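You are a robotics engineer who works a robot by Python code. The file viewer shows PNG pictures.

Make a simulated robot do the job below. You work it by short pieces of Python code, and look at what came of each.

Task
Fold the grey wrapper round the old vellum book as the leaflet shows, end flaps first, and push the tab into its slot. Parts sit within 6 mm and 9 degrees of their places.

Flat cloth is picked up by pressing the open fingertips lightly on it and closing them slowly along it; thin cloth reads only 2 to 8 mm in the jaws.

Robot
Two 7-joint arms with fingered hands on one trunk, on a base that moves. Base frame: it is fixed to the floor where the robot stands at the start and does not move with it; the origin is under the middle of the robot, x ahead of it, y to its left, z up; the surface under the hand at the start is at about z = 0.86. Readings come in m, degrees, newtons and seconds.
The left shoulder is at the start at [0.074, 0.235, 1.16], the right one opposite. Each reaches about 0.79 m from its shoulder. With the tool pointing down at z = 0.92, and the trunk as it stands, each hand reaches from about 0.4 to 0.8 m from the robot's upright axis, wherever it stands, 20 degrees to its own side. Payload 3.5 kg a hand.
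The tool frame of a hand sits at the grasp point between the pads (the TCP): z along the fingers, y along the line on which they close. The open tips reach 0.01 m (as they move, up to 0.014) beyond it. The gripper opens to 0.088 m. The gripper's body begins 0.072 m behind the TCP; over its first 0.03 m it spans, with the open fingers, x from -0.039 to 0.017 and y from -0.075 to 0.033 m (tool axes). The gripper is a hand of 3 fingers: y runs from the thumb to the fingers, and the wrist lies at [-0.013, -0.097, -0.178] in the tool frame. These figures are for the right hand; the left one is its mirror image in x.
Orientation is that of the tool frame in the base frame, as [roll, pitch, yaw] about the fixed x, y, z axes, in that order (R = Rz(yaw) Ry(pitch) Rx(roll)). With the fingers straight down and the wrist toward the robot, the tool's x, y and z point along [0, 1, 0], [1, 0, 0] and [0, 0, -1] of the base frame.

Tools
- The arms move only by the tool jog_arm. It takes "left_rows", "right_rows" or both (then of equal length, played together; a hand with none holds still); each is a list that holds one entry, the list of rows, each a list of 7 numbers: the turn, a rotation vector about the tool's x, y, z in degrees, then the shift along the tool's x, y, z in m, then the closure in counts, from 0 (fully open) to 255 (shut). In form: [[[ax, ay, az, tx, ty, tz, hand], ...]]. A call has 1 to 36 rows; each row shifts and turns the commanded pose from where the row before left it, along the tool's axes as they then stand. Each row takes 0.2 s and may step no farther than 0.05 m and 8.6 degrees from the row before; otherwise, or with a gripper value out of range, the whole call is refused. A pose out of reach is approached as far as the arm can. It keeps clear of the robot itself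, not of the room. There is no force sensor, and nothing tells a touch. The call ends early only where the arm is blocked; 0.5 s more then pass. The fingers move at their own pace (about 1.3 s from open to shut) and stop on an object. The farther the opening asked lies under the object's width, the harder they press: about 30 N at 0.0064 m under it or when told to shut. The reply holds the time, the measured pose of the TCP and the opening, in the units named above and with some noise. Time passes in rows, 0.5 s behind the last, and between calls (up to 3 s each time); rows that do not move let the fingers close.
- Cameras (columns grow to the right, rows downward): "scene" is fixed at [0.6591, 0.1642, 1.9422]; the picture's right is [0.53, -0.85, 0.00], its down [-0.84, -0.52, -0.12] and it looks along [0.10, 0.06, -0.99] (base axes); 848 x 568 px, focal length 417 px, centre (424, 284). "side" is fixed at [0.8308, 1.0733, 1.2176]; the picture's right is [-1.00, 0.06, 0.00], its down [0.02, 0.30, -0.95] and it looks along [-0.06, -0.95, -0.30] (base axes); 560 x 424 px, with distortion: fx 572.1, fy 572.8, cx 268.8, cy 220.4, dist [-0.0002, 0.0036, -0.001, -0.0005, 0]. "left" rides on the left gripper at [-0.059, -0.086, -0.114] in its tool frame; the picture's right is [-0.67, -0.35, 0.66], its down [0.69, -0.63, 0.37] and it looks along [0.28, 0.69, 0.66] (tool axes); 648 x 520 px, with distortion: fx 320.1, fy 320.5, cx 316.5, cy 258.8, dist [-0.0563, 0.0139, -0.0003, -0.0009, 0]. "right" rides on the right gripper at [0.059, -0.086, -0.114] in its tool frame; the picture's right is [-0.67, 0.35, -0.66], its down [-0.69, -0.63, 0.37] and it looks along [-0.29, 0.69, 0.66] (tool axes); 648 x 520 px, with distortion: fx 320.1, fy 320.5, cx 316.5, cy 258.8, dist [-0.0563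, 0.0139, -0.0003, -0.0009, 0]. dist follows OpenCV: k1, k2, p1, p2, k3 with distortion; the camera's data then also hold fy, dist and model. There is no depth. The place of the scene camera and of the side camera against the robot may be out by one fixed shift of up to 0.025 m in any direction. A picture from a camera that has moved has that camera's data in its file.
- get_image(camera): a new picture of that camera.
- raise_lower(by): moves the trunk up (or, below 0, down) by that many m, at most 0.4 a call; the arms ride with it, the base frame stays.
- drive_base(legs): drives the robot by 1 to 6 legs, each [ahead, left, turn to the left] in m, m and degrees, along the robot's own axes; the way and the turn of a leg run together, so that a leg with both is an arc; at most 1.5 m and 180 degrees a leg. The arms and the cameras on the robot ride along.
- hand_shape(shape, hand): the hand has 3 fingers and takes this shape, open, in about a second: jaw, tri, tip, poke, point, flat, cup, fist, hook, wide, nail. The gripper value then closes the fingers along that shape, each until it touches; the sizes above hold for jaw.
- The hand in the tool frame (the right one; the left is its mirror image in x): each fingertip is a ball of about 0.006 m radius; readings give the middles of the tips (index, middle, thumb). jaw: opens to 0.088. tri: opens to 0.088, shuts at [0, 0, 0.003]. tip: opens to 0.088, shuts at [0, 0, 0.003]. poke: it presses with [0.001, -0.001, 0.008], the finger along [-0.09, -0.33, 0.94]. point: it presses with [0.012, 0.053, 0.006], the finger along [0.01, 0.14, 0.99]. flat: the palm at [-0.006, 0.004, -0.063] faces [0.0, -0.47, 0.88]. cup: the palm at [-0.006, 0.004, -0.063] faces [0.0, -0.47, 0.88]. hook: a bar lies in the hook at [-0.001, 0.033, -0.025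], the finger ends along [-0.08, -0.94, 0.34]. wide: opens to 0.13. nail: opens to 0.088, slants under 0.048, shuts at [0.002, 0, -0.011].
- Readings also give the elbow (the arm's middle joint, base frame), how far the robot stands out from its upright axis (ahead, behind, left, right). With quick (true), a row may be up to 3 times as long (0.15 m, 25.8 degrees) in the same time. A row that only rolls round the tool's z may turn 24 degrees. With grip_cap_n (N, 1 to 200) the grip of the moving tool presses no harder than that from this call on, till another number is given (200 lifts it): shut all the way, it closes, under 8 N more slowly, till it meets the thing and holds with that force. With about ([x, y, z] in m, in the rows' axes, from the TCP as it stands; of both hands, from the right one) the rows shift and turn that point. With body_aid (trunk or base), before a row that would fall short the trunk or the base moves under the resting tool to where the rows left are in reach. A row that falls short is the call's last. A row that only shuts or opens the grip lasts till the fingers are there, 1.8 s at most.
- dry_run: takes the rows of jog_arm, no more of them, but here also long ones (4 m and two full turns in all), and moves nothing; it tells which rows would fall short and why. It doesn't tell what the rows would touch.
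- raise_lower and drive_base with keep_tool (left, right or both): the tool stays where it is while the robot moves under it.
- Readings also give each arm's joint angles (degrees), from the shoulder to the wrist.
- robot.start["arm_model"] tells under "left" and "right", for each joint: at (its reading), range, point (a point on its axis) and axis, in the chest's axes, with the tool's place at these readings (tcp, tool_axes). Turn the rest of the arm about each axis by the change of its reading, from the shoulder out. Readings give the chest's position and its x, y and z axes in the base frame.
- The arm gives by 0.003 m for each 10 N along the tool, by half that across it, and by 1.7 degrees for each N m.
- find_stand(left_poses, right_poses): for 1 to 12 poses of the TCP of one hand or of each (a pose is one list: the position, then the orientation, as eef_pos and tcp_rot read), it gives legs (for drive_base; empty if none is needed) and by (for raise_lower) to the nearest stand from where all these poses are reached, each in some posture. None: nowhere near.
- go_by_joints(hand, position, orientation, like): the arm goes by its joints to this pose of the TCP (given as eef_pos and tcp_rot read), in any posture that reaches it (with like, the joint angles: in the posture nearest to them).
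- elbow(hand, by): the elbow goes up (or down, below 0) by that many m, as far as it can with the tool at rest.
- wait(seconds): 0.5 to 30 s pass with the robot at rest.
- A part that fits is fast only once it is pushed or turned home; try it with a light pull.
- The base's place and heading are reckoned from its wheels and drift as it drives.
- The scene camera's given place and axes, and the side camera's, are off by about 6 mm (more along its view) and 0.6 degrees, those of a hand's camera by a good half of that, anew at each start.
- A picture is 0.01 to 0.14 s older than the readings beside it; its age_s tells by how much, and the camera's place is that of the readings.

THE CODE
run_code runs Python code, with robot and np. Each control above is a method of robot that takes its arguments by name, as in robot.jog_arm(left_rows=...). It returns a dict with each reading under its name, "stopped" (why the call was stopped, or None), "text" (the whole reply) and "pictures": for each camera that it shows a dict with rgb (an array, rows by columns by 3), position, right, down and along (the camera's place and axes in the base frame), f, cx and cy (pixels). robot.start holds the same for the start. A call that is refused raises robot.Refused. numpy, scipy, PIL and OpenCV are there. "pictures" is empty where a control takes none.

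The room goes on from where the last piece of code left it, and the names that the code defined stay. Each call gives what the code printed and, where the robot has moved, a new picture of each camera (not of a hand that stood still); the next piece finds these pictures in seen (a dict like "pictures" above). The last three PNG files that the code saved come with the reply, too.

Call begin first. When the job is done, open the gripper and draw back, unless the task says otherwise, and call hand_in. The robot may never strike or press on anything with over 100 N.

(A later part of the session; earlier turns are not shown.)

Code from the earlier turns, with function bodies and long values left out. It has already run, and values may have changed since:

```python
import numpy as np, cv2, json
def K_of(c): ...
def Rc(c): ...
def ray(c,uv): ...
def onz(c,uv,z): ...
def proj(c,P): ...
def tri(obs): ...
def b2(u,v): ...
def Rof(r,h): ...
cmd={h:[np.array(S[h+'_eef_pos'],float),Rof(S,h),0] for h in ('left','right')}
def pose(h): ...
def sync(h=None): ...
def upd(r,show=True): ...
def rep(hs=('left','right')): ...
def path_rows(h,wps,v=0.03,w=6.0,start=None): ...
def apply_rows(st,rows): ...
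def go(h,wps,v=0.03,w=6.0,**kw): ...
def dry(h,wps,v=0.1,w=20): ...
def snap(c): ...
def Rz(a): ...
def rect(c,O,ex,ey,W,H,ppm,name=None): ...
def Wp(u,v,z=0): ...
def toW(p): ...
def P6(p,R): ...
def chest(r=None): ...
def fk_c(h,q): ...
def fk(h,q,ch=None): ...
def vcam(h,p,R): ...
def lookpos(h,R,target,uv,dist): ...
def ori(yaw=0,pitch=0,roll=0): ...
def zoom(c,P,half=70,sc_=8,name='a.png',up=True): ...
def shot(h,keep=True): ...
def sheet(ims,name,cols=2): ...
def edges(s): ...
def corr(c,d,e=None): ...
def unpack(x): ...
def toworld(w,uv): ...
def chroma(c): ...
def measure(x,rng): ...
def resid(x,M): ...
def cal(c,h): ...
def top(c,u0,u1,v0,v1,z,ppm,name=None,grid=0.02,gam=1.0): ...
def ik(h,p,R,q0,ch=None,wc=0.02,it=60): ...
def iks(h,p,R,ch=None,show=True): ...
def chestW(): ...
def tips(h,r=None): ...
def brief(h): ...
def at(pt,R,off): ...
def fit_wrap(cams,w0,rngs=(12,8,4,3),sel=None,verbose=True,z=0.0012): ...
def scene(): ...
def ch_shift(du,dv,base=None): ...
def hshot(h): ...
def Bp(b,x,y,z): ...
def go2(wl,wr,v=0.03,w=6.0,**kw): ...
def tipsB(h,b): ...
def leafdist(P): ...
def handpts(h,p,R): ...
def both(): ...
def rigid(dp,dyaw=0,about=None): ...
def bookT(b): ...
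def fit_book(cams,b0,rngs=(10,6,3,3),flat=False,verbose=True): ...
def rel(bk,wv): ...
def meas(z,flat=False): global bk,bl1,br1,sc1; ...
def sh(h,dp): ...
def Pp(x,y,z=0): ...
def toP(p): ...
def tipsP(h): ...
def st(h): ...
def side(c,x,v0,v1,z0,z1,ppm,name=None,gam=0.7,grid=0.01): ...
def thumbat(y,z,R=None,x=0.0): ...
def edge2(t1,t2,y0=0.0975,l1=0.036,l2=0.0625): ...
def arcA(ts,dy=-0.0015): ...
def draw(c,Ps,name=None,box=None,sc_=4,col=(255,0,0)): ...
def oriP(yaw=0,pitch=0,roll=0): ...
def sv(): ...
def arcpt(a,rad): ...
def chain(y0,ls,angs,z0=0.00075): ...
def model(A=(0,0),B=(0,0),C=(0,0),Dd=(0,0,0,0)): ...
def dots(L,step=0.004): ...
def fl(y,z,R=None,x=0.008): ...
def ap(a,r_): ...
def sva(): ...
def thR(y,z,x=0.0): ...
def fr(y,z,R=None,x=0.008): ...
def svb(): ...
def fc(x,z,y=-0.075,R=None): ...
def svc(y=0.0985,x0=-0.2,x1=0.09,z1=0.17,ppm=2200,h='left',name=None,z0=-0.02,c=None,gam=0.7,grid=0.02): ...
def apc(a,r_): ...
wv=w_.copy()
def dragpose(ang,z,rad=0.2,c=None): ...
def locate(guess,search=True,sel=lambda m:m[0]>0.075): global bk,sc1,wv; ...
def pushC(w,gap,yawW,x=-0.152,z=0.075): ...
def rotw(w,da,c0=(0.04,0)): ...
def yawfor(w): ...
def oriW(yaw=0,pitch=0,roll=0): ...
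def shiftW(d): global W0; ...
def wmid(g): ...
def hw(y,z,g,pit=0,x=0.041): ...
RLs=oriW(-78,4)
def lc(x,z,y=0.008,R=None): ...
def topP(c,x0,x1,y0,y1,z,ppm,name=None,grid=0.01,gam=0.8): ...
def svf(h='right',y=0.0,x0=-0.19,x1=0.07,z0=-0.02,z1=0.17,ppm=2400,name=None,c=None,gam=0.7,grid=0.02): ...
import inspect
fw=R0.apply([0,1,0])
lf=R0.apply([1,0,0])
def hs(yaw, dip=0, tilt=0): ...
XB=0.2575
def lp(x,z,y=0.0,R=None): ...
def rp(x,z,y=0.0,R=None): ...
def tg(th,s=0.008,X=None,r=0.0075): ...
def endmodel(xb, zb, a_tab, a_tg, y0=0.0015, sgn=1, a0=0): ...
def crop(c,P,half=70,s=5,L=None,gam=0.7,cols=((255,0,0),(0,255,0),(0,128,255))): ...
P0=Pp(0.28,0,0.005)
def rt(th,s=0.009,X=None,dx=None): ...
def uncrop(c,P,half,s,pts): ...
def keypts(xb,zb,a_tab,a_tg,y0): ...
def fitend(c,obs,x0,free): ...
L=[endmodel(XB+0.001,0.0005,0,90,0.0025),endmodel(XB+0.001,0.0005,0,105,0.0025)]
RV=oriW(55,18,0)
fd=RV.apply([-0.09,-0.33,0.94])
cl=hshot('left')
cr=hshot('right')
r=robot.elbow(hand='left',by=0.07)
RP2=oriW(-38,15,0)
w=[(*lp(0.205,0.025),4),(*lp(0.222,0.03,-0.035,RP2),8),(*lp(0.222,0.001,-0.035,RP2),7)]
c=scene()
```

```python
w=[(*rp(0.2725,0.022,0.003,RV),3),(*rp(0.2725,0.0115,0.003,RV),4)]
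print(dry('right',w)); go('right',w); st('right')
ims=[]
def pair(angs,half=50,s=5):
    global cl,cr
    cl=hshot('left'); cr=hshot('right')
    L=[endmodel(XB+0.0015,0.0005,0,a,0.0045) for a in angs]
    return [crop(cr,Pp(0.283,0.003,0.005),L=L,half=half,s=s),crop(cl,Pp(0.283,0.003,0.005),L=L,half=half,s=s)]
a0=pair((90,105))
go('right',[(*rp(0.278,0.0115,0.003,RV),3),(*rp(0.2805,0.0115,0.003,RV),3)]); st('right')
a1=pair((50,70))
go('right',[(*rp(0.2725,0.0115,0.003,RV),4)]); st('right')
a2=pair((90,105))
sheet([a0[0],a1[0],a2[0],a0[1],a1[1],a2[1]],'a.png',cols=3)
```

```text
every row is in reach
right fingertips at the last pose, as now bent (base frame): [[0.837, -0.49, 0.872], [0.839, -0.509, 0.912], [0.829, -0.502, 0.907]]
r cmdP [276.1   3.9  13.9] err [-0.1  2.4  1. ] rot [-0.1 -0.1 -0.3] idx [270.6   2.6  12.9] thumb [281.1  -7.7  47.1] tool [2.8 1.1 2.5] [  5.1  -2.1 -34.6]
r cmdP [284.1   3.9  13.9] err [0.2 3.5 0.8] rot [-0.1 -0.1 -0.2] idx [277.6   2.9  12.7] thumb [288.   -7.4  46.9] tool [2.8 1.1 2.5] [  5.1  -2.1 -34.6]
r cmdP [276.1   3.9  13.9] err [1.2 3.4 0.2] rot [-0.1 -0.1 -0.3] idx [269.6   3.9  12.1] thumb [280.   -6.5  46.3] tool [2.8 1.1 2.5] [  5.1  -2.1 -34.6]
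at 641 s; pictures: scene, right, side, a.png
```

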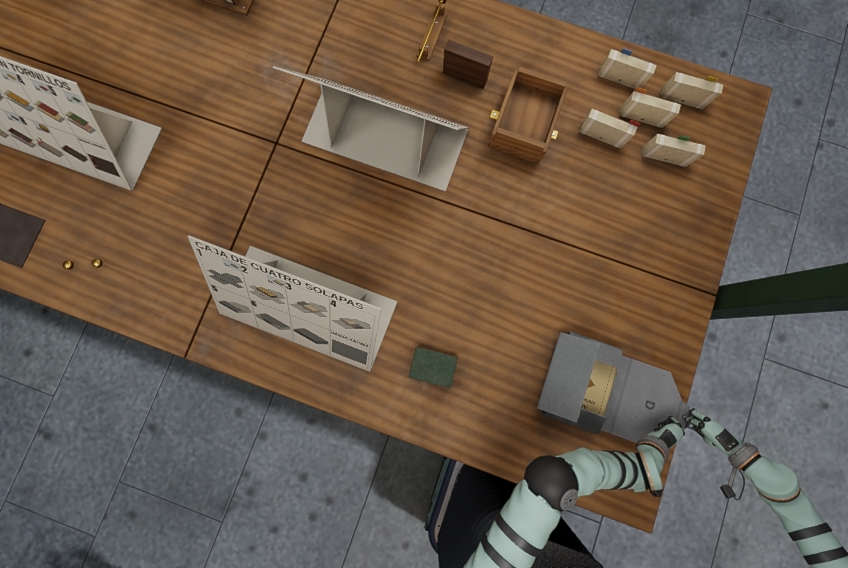

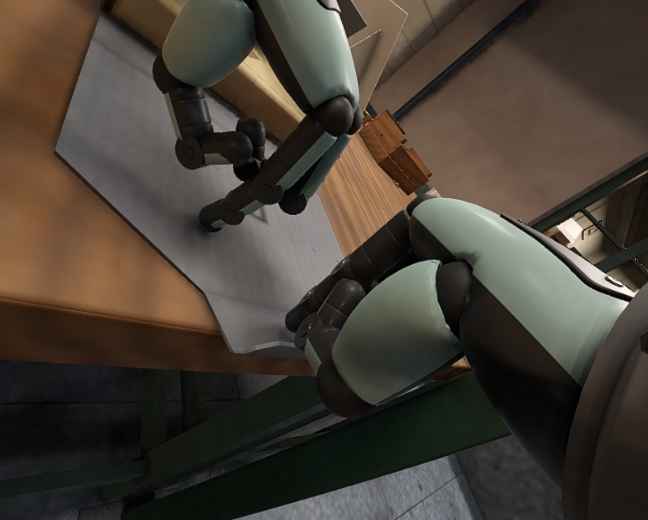

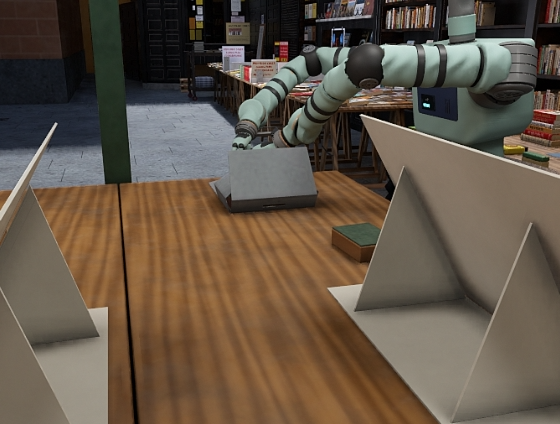

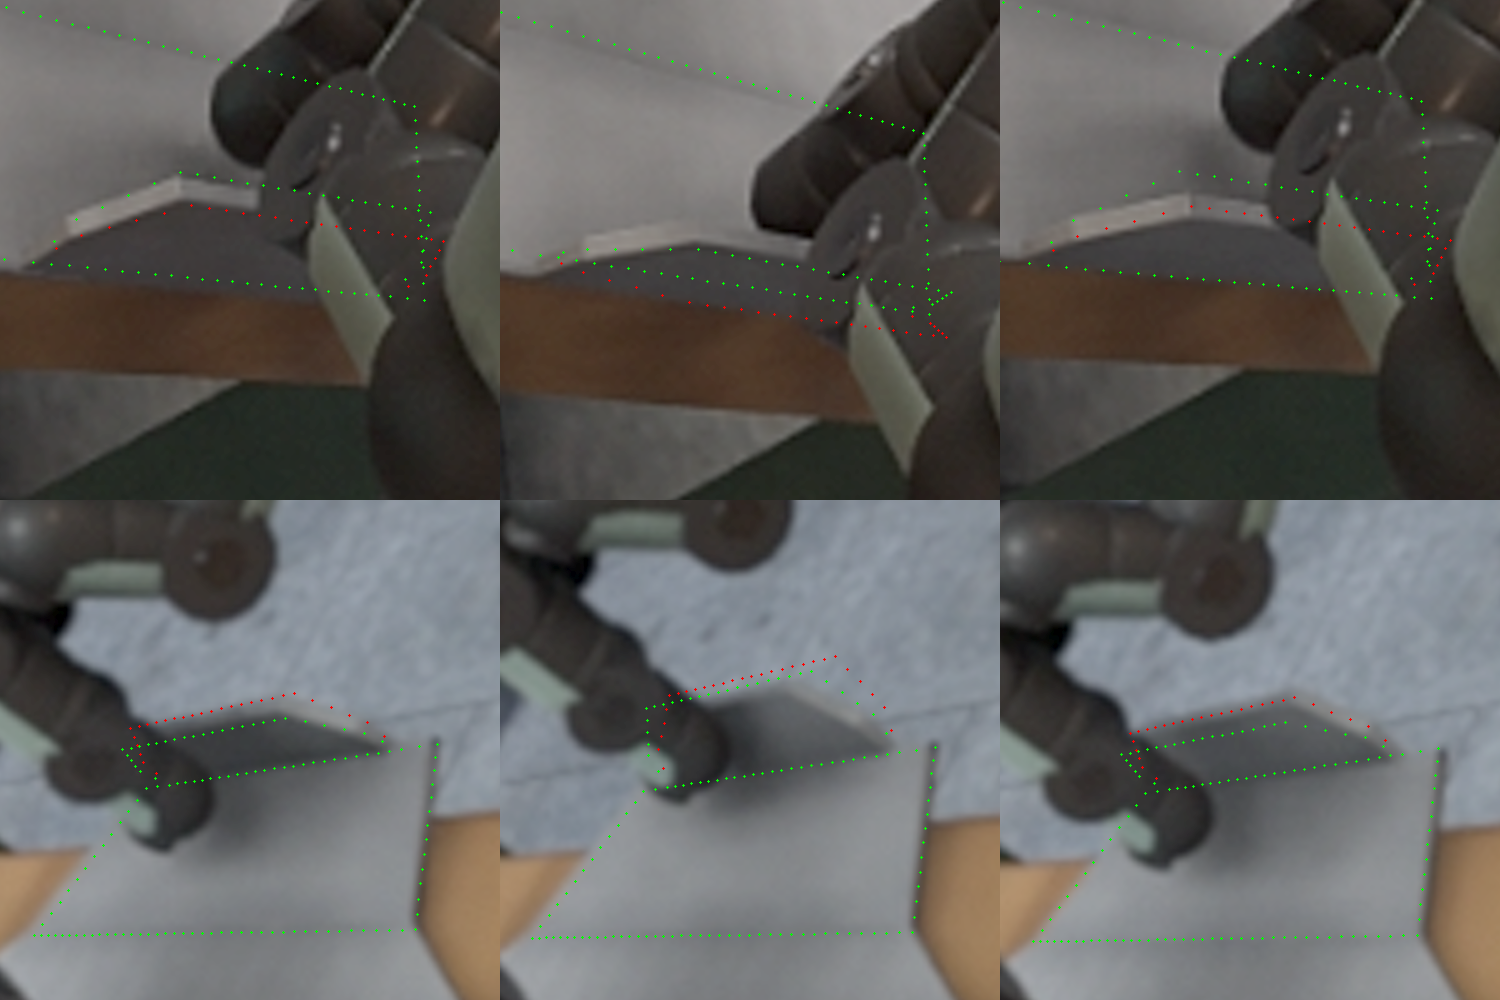

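```python
go('right',[(*rp(0.2715,0.03,0.003,RV),4),(*rp(0.275,0.07,0.003,RV),5),(*rp(0.33,0.12,0.0,RV),8)])
cl=hshot('left')
L=[endmodel(XB+0.0015,0.0005,0,a,0.0045) for a in (90,105)]
im=crop(cl,Pp(0.283,0.003,0.005),L=L,half=45,s=8)
go('left',[(*lp(0.222,0.03,-0.035,RP2),4),(*lp(0.21,0.12,-0.04,RP2),7),(*lp(0.15,0.21,-0.04,RP2),7)])
c=scene(); wv=fit_wrap([c],wv,sel=lambda m:m[0]>0.075 and m[0]<0.27); 
w=[(*lp(-0.04,0.22,-0.04,oriW(-55,10,0)),12),(*lp(-0.17,0.17,-0.02,RLs),10)]
print(dry('left',w)); go('left',w); rep()
sheet([im],'a.png',cols=1)
```

```text
wrap [-113.4 -136.8  -90.2] [70] rms 0.21
every row is in reach
left fingertips at the last pose, as now bent (base frame): [[0.721, -0.062, 1.03], [0.727, -0.053, 1.072], [0.716, -0.059, 1.066]]
left p [ 0.7242 -0.0615  1.0338] rot [175.5, 0.2, 24.6] open 0.0002 err mm [2.6 0.8 0.9] deg 0.54 q [96.9, 74.8, -83.3, 86.8, 156.1, -70.0, -37.0] elb [0.4059, 0.1125, 1.2184]
right p [ 0.8483 -0.5471  0.9849] rot [162.1, 0.1, 157.3] open 0.0002 err mm [0.6 3.9 2.5] deg 0.32 q [99.1, 85.8, -105.0, 93.2, -26.2, 36.6, 96.9] elb [0.5614, -0.818, 1.2245]
t 655.2 base [0.2432, -0.3912, 12.3] chest [0.2557, -0.3866, 1.1368] [0.9649, 0.2123, -0.1545]
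at 655 s; pictures: scene, right, left, side, a.png
```

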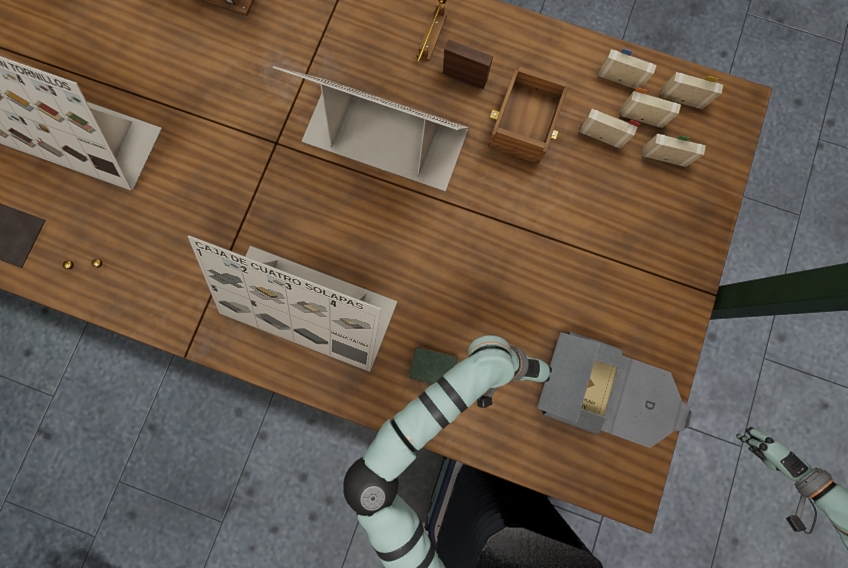

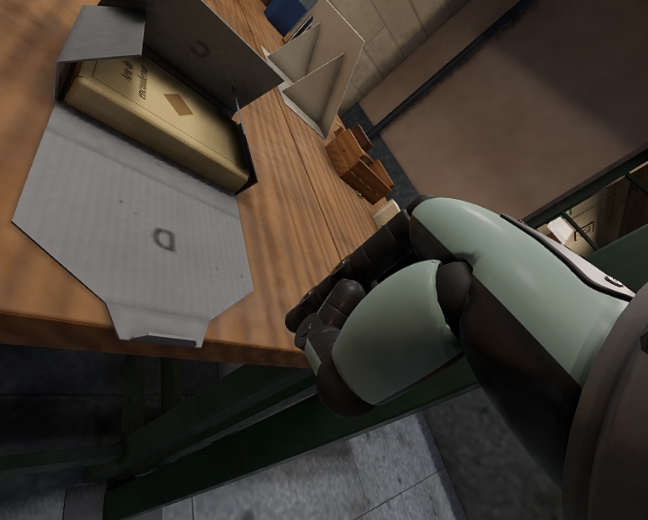

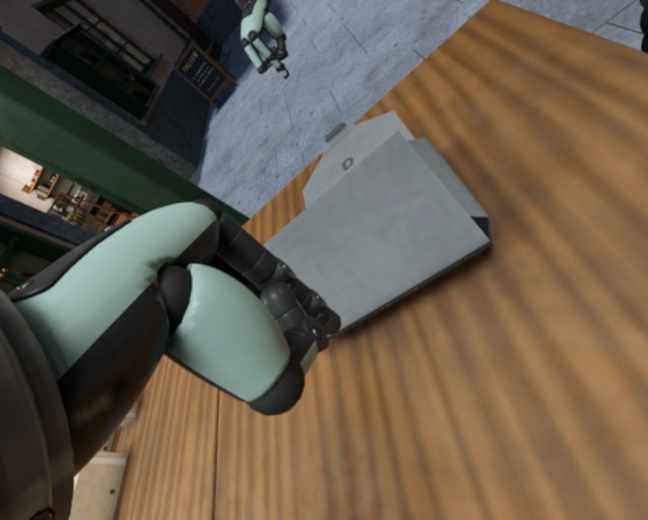

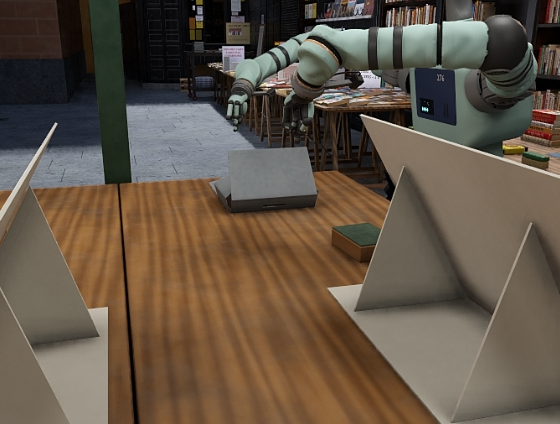

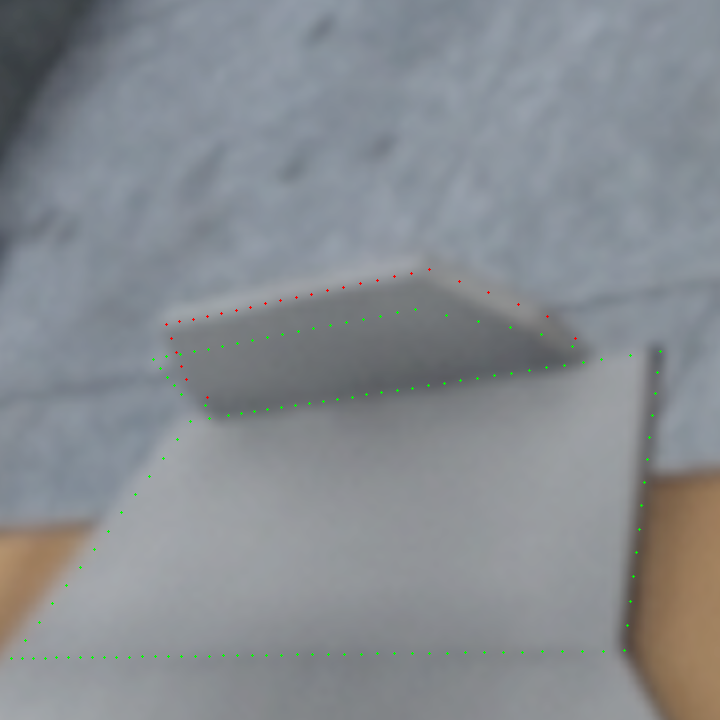

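```python
go('left',[(*lp(-0.22,0.17,-0.02,RLs),5)])
upd(robot.hand_shape(shape='flat',hand='left'),False); cmd['left'][2]=0
upd(robot.hand_shape(shape='wide',hand='right'),False); cmd['right'][2]=0
sync()
cmd['left'][2]=0; cmd['right'][2]=0
w=[(*hw(0.013,0.15,0,-8,0.20),14),(*hw(0.013,0.125,0,-8,0.10),10)]
print(dry('right',w)); go('right',w); rep(); print(tipsP('right'),tipsP('left'))
cr=hshot('right'); c=scene()
L=model((67,67),(72,57),(58,65),(0,0,0,90))
sheet([draw(cr,[dots(L)],None,None,1)],'a.png',cols=1)
topP(c,-0.12,0.12,-0.13,0.13,0.0345,4000,'b.png',grid=0.02);
```

```text
right hand would fall short: row 12, 13, 14 (row 12: joint 3, 7 at its end (1 is at the shoulder); short by 0.01 m and 5.0 degrees; another posture of the arm reaches the last pose; with body_aid the robot looks for a place from which the rows are in reach)
right fingertips at the last pose, as now bent (base frame): [[0.874, -0.3, 0.975], [0.878, -0.313, 0.971], [0.744, -0.34, 0.99]]
left p [ 0.7113 -0.0118  1.0329] rot [175.7, 0.2, 24.6] open 0.0002 err mm [-0.3  0.3  0. ] deg 0.17 q [91.1, 78.4, -76.7, 82.9, 158.6, -78.1, -39.1] elb [0.3864, 0.1234, 1.2044]
right p [ 0.8322 -0.4467  0.993 ] rot [179.8, -18.0, 117.3] open 0.1302 err mm [  24.2 -130.5   19.2] deg 14.71 q [136.9, 59.3, -147.8, 101.2, -18.9, 10.7, 169.3] elb [0.59, -0.6882, 1.3333]
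t 661.6 base [0.2432, -0.3912, 12.3] chest [0.2561, -0.3851, 1.1359] [0.9646, 0.2122, -0.1567]
[[208.8  74.8 145.9]
 [221.5  80.1 140.4]
 [249.2 -59.9 145. ]] [[-146.5  -10.4  195.5]
 [-138.7   10.1  195.5]
 [-172.1  -41.6  215.4]]
at 662 s; pictures: scene, right, left, side, a.png, b.png
```

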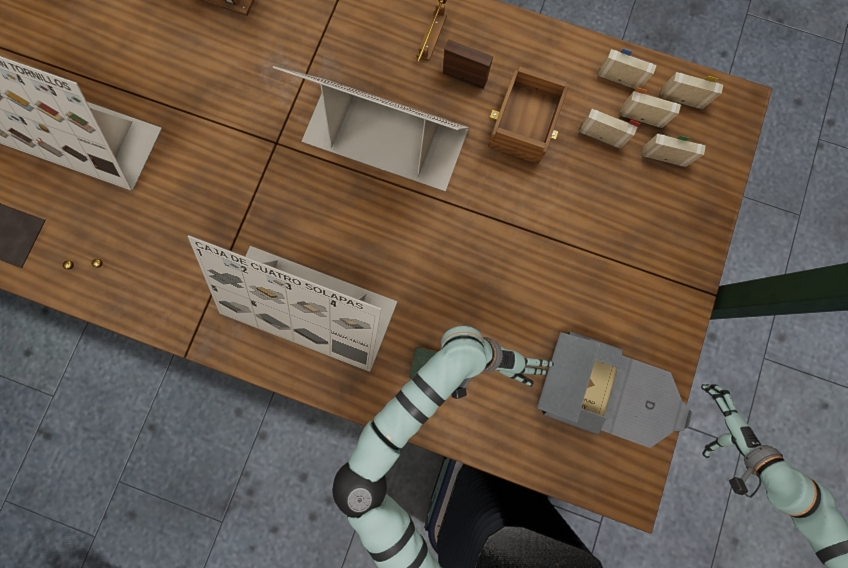

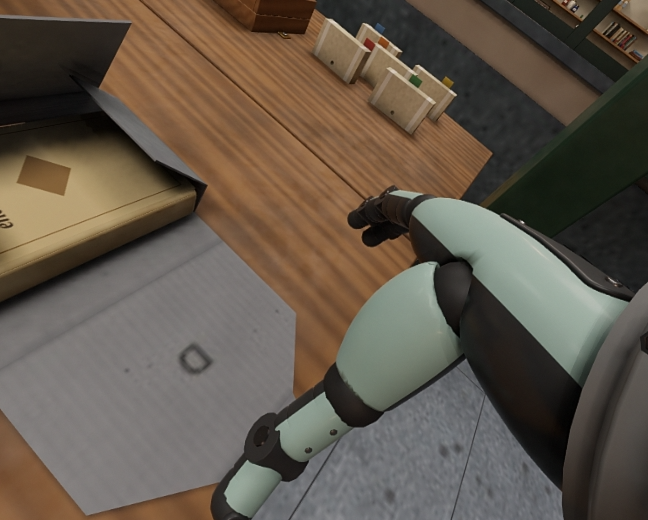

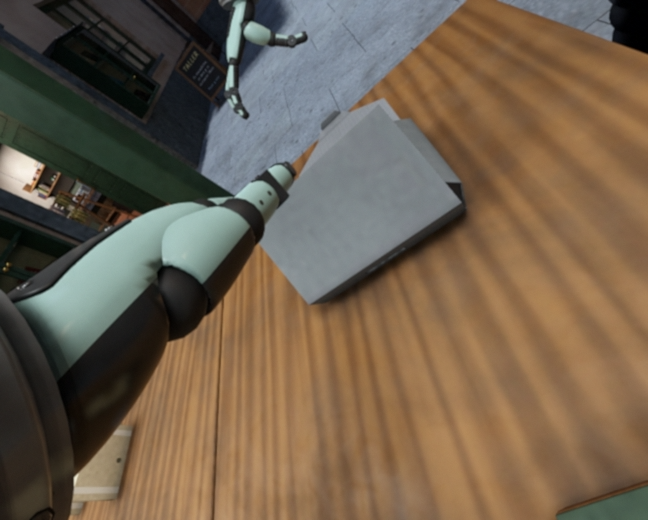

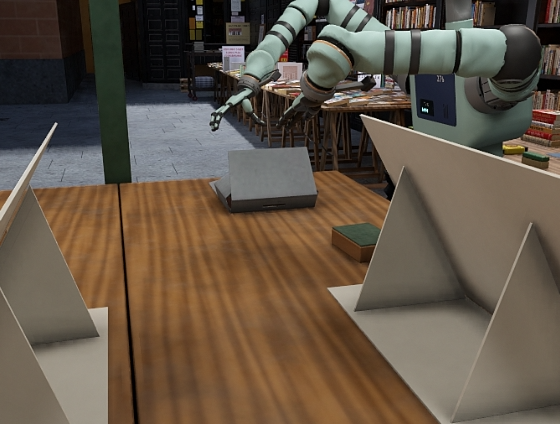

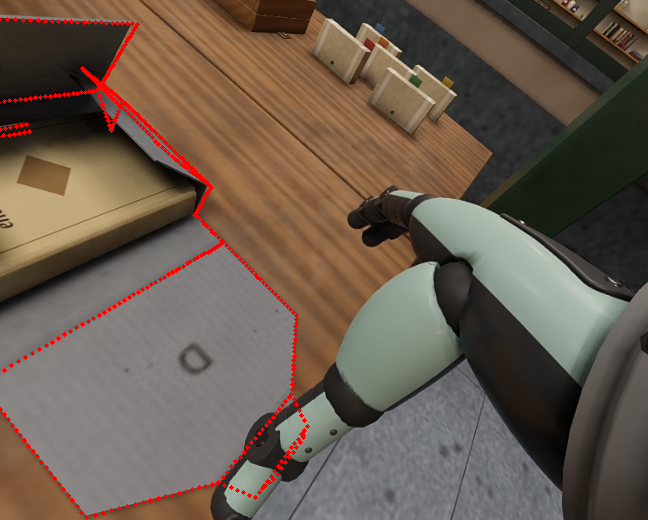

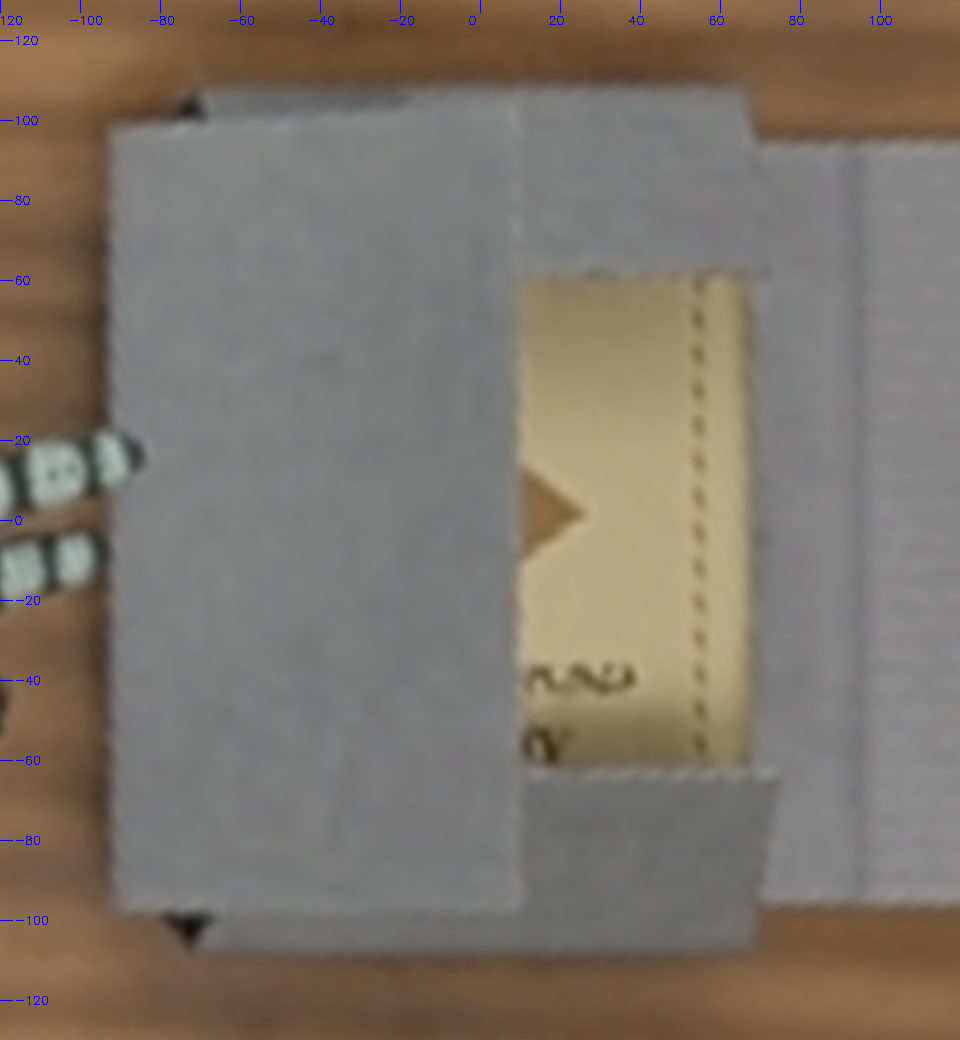

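```python
sync('right'); cmd['right'][2]=0
r=robot.elbow(hand='right',by=-0.15); upd(r,False); rep(('right',))
sync('right'); cmd['right'][2]=0
w=[(*hw(0.013,0.15,0,-8,0.18),8),(*hw(0.013,0.125,0,-8,0.10),10)]
print(dry('right',w))
p,R,_=hw(0,0.041,100); iks('right',p,R)
```

```text
right p [ 0.8322 -0.4466  0.993 ] rot [179.8, -18.0, 117.3] open 0.1302 err mm [0.  0.1 0. ] deg 0.0 q [136.9, 59.2, -147.8, 101.2, -18.9, 10.7, 169.3] elb [0.59, -0.6882, 1.3333]
t 662.1 base [0.2432, -0.3912, 12.3] chest [0.2566, -0.3862, 1.1374] [0.9646, 0.2122, -0.1566]
right hand would fall short: row 2, 4, 6, 8 (row 2: joint 3, 7 at its end (1 is at the shoulder); short by 0.007 m and 2.0 degrees; another posture of the arm reaches the last pose; with body_aid the robot looks for a place from which the rows are in reach)
right fingertips at the last pose, as now bent (base frame): [[0.879, -0.298, 0.979], [0.883, -0.311, 0.973], [0.745, -0.339, 0.997]]
   right [ 69.  35. -56.  97.  63. -83. 104.] margin 47 elbow [-0.3319 -0.5079  0.1737] wrist [-0.2094 -0.2503  0.2074]
   right [ 103.   41. -101.   98. -143.   52.  -84.] margin 21 elbow [-0.3069 -0.4902  0.3316] wrist [-0.2094 -0.2502  0.2075]
   right [  50.   10.  -24.   96.  164.  104. -163.] margin 0 elbow [-0.3895 -0.4216  0.0634] wrist [-0.2094 -0.2503  0.2075]
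at 662 s; pictures: scene, side
```

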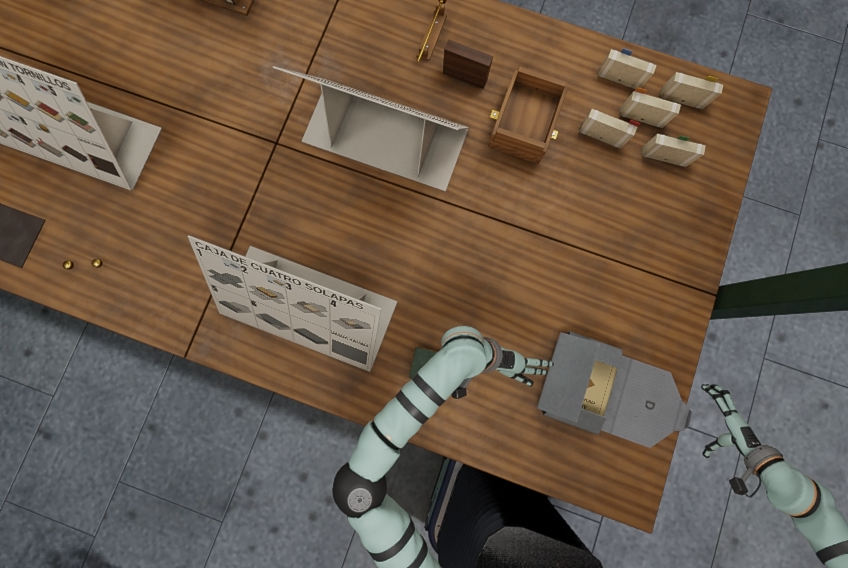

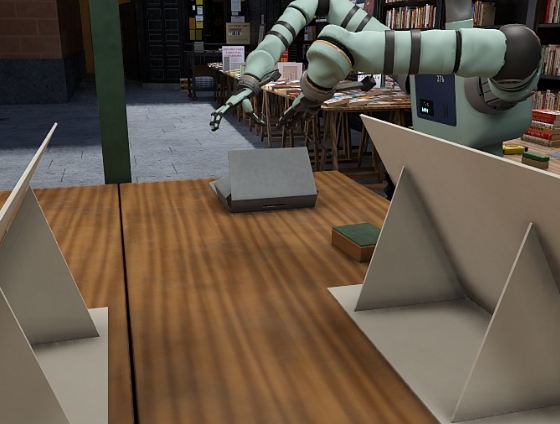

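```python
R1=oriW(35,10,10)
w=[(Pp(0.33,0.0,0.19),R1,0,12)]
print(dry('right',w)); go('right',w); rep(('right',))
p,R,_=hw(0.0,0.20,0,0,0.30); iks('right',p,R)
```

```text
every row is in reach
right fingertips at the last pose, as now bent (base frame): [[0.893, -0.5, 1.076], [0.905, -0.509, 1.072], [0.799, -0.602, 1.052]]
right p [ 0.8495 -0.5509  1.0515] rot [170.3, -10.1, 137.0] open 0.1302 err mm [ 2.9 -2.3  1.5] deg 0.39 q [128.5, 83.4, -131.7, 95.2, -34.4, 33.7, 135.7] elb [0.5478, -0.7981, 1.2949]
t 665.1 base [0.2432, -0.3912, 12.3] chest [0.2528, -0.3875, 1.1442] [0.966, 0.2125, -0.1476]
   right [ 69.  78. -46. 104. 100. -71.  71.] margin 40 elbow [-0.4392 -0.6715  0.3018] wrist [-0.2111 -0.504   0.3514]
   right [  95.   85.  -81.  105. -105.   53. -141.] margin 31 elbow [-0.4479 -0.6656  0.3705] wrist [-0.2111 -0.504   0.3515]
   right [ 138.   75. -141.  104.  118.  -24.   52.] margin 6 elbow [-0.4481 -0.6126  0.4724] wrist [-0.2111 -0.504   0.3514]
at 665 s; pictures: scene, right, side
```

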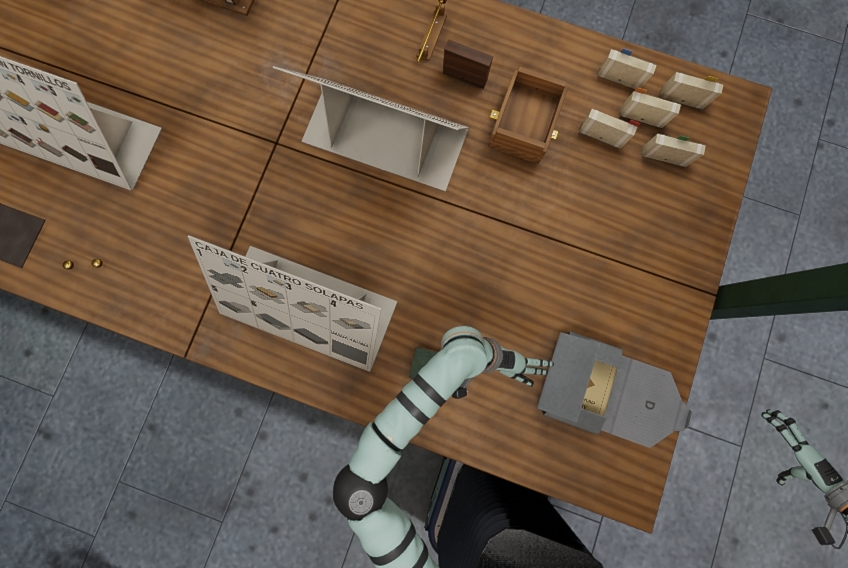

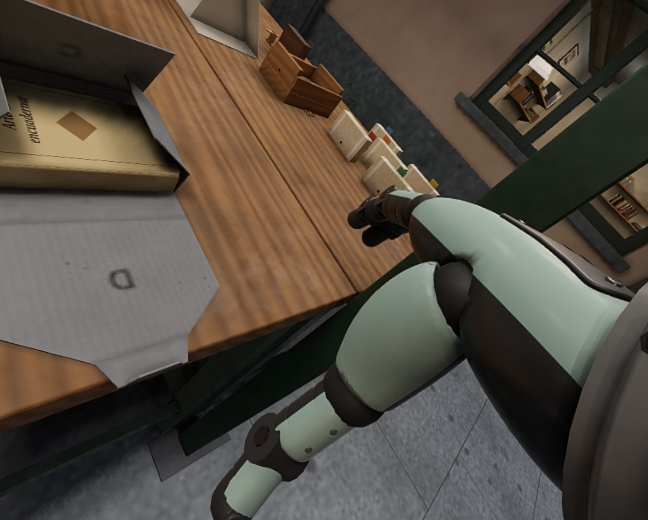

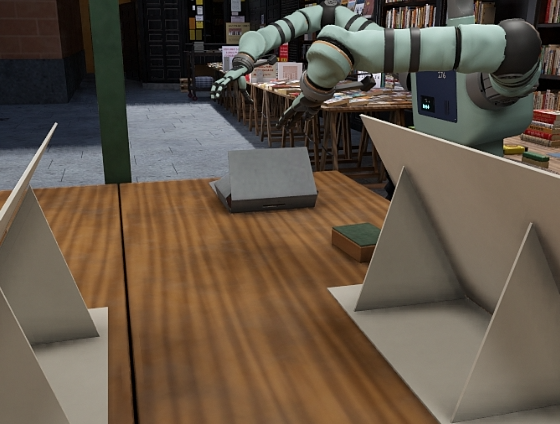

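```python
def gbj(h,p,R,like):
    r=robot.go_by_joints(hand=h,position=[float(x) for x in p],orientation=[float(x) for x in R.as_euler('xyz',degrees=True)],like=like)
    upd(r,False); g=cmd[h][2]; sync(h); cmd[h][2]=g
    if r.get('stopped'): print('STOP',r['stopped'])
p,R,_=hw(0.0,0.20,0,0,0.30)
gbj('right',p,R,[69,78,-46,104,100,-71,71]); cmd['right'][2]=0; rep(('right',))
w=[(*hw(0.013,0.15,0,-8,0.18),10),(*hw(0.013,0.125,0,-8,0.10),8)]
d=dry('right',w); go('right',w); rep(('right',)); print(tipsP('right'))
cr=hshot('right'); c=scene()
L=model((67,67),(72,57),(60,67),(0,0,0,90))
sheet([draw(cr,[dots(L)],None,None,1)],'a.png',cols=1)
```

```text
right p [ 0.84   -0.5151  1.048 ] rot [-179.9, -20.0, 102.2] open 0.1302 err mm [0. 0. 0.] deg 0.0 q [69.4, 79.2, -46.4, 105.2, 100.3, -70.4, 71.7] elb [0.5696, -0.82, 1.1643]
t 667.9 base [0.2432, -0.3912, 12.3] chest [0.2524, -0.3877, 1.1442] [0.966, 0.2125, -0.1472]
right p [ 0.8083 -0.3152  0.9729] rot [-172.3, -20.1, 102.4] open 0.1302 err mm [ 0.3  1.  -0.9] deg 0.3 q [80.3, 47.1, -60.2, 95.7, 86.9, -79.1, 94.3] elb [0.6524, -0.6792, 1.12]
t 672.0 base [0.2432, -0.3912, 12.3] chest [0.2535, -0.3858, 1.1444] [0.966, 0.2124, -0.1477]
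[[ 90.3  82.9 116.8]
 [103.6  84.7 110.4]
 [101.3 -56.2 133.8]]
at 672 s; pictures: scene, right, side, a.png
```

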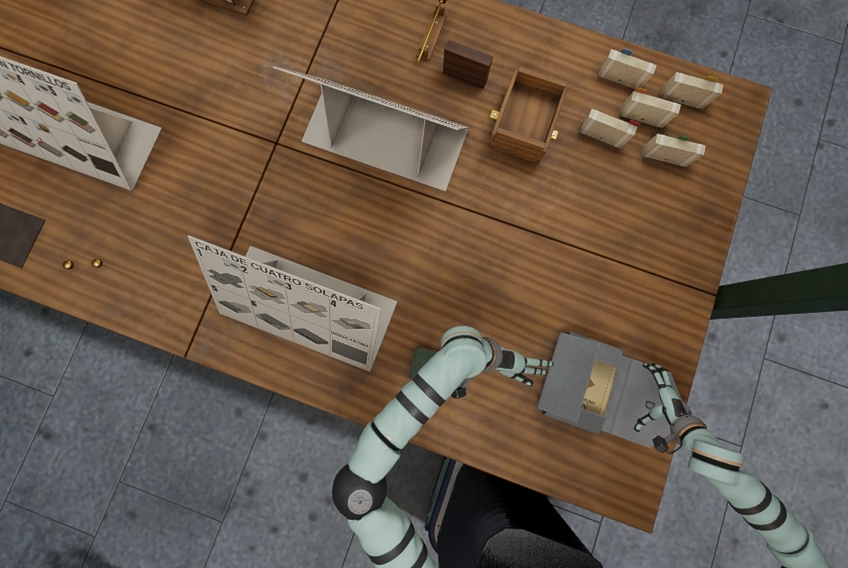

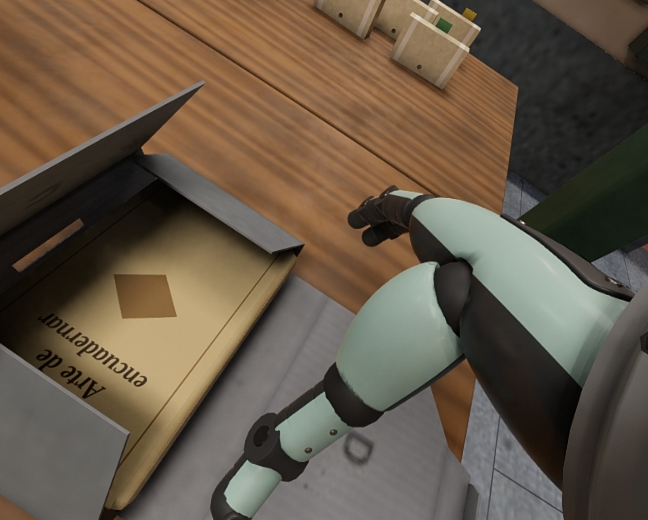

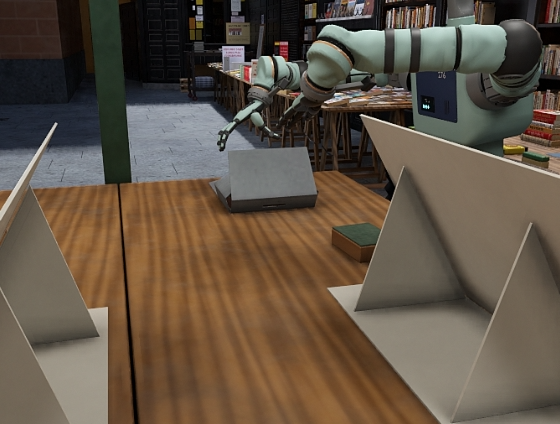

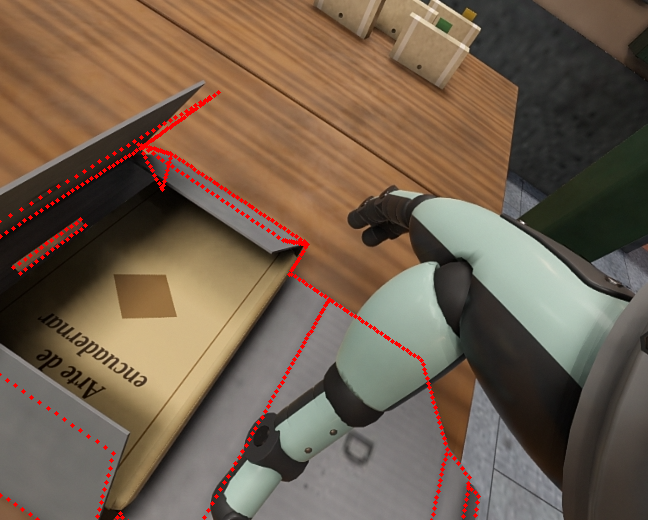

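```python
def onplane(c,uv,axis,val):
    o=toP(np.array(c['position'])); d=ray(c,uv) if True else None
    d=np.array(d).reshape(-1)[-3:]
    q=toP(np.array(c['position'])+d*0.1); dd=q-o
    t=(val-o[axis])/dd[axis]; return o+t*dd
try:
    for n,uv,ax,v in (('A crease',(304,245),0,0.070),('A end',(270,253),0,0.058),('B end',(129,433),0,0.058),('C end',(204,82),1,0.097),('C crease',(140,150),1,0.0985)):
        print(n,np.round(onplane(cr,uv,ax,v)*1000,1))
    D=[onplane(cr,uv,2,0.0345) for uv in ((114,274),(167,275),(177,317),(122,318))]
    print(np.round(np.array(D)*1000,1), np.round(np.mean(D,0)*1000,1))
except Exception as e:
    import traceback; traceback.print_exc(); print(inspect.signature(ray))
topP(cr,-0.08,0.09,-0.11,0.11,0.0345,4000,'b.png',grid=0.02);
```

```text
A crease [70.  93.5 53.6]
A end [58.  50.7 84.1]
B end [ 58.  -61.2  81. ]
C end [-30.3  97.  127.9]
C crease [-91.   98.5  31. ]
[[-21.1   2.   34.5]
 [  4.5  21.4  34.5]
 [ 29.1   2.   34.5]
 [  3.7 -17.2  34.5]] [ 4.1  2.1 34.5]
at 672 s; pictures: b.png
```

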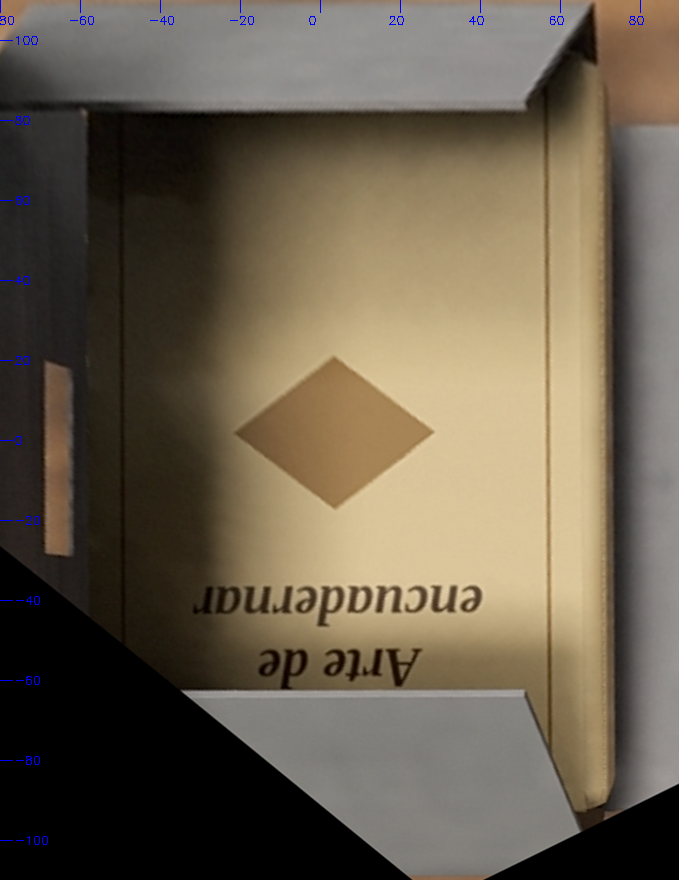

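```python
go('right',[(*hw(-0.002,0.115,0,-4,0.06),6),(*hw(-0.002,0.10,0,-4,0.043),4),(*hw(-0.003,0.080,0,-4,0.043),5),(*hw(-0.004,0.068,15,-3,0.043),4)])
print(tipsP('right'))
cr0=hshot('right')
go('right',[(*hw(-0.003,0.058,42,-1,0.043),4),(*hw(-0.002,0.050,68,0,0.043),4),(*hw(-0.002,0.041,92,0,0.043),5)])
print(tipsP('right'))
cr=hshot('right'); c=scene()
sheet([cr0['rgb'],cr['rgb']],'a.png')
topP(c,-0.12,0.12,-0.13,0.13,0.037,3500,'b.png',grid=0.02);
```

```text
[[ 33.4  57.1  64. ]
 [ 47.5  60.7  60.4]
 [ 40.6 -64.4  67.3]]
[[ 36.8  42.4  45.5]
 [ 50.9  53.3  42.8]
 [ 40.  -36.4  45. ]]
at 679 s; pictures: scene, right, side, a.png, b.png
```

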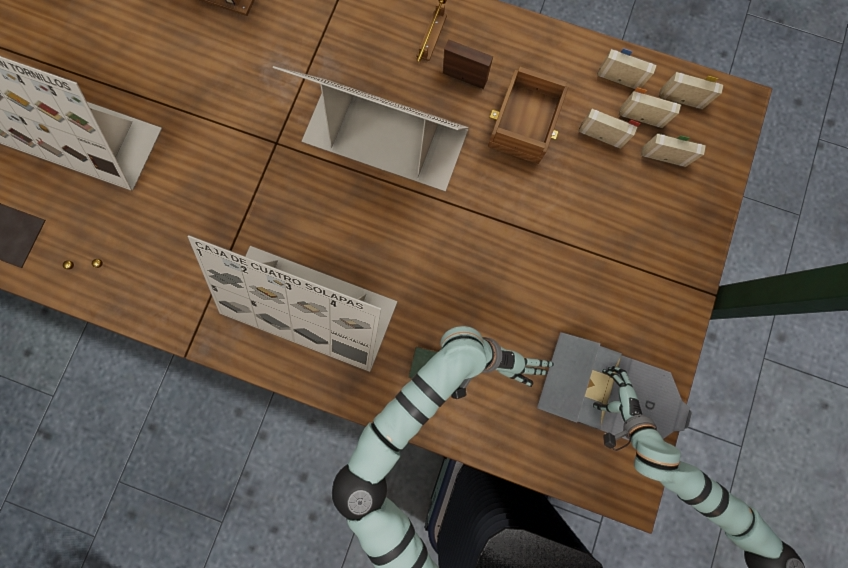

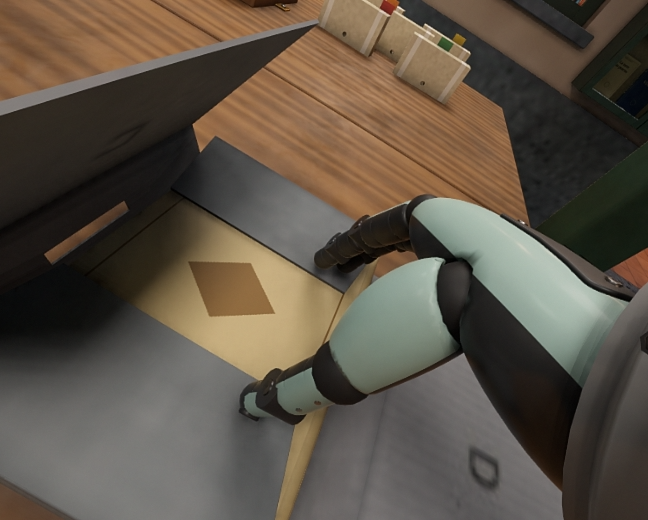

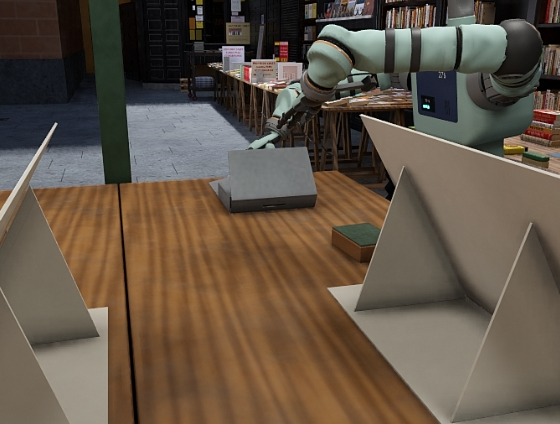

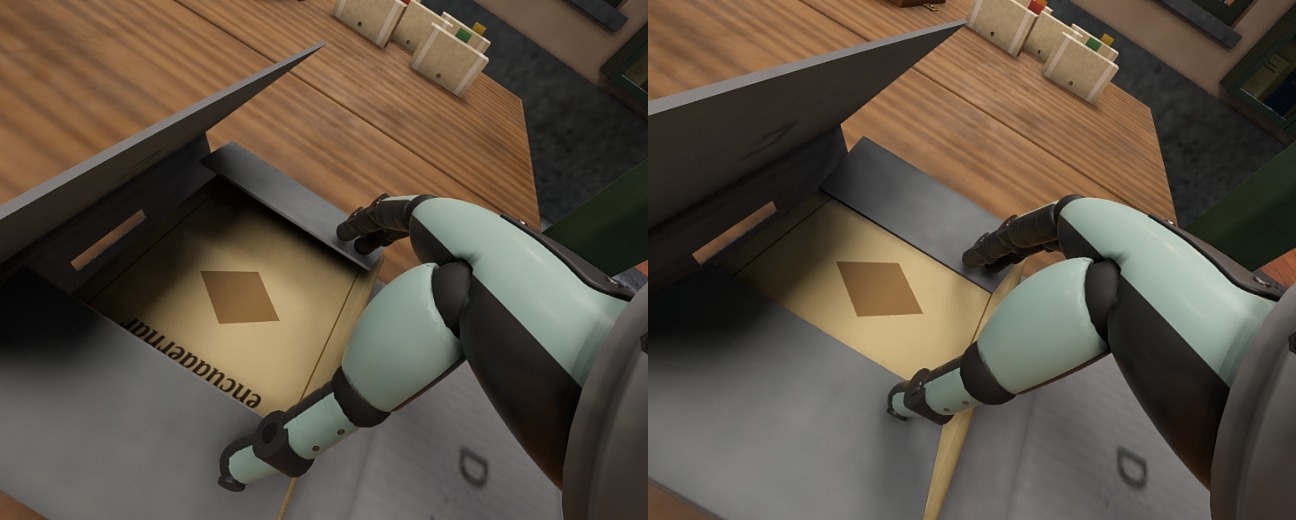

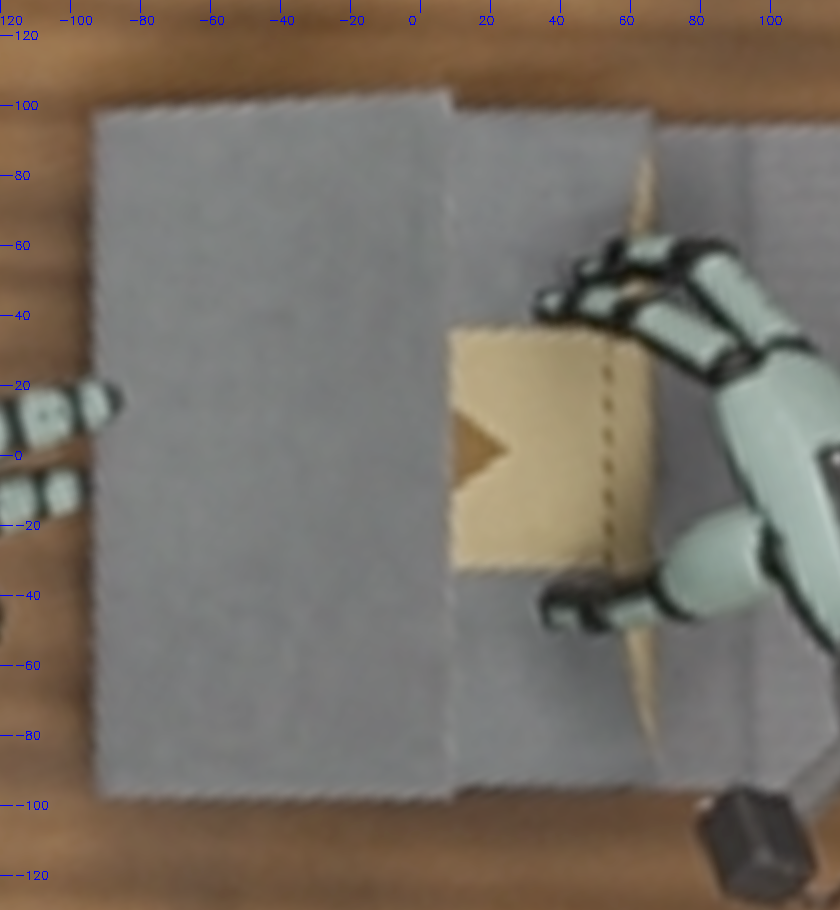

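```python
w=[(*lc(-0.13,0.11),8),(*lc(-0.098,0.069),7),(*lc(-0.078,0.0655),5),(*lc(-0.056,0.069),5),(*lc(-0.0445,0.0625),4),(*lc(-0.0405,0.058),3)]
print(dry('left',w)); go('left',w); print(tipsP('left'),tipsP('right'))
cl=hshot('left'); cr=hshot('right')
L=model((90,90),(90,90),(90,66),(0,0,0,90))
sheet([draw(cr,[dots(L)],None,None,1),draw(cl,[dots(L)],None,None,1)],'a.png')
```

```text
every row is in reach
left fingertips at the last pose, as now bent (base frame): [[0.757, -0.183, 0.918], [0.778, -0.185, 0.917], [0.721, -0.165, 0.937]]
[[-48.   -8.3  58.2]
 [-41.   11.4  58.9]
 [-73.2 -39.8  78.1]] [[ 37.   44.1  47.6]
 [ 49.8  48.5  42.9]
 [ 42.4 -47.7  45.4]]
at 682 s; pictures: scene, left, side, a.png
```

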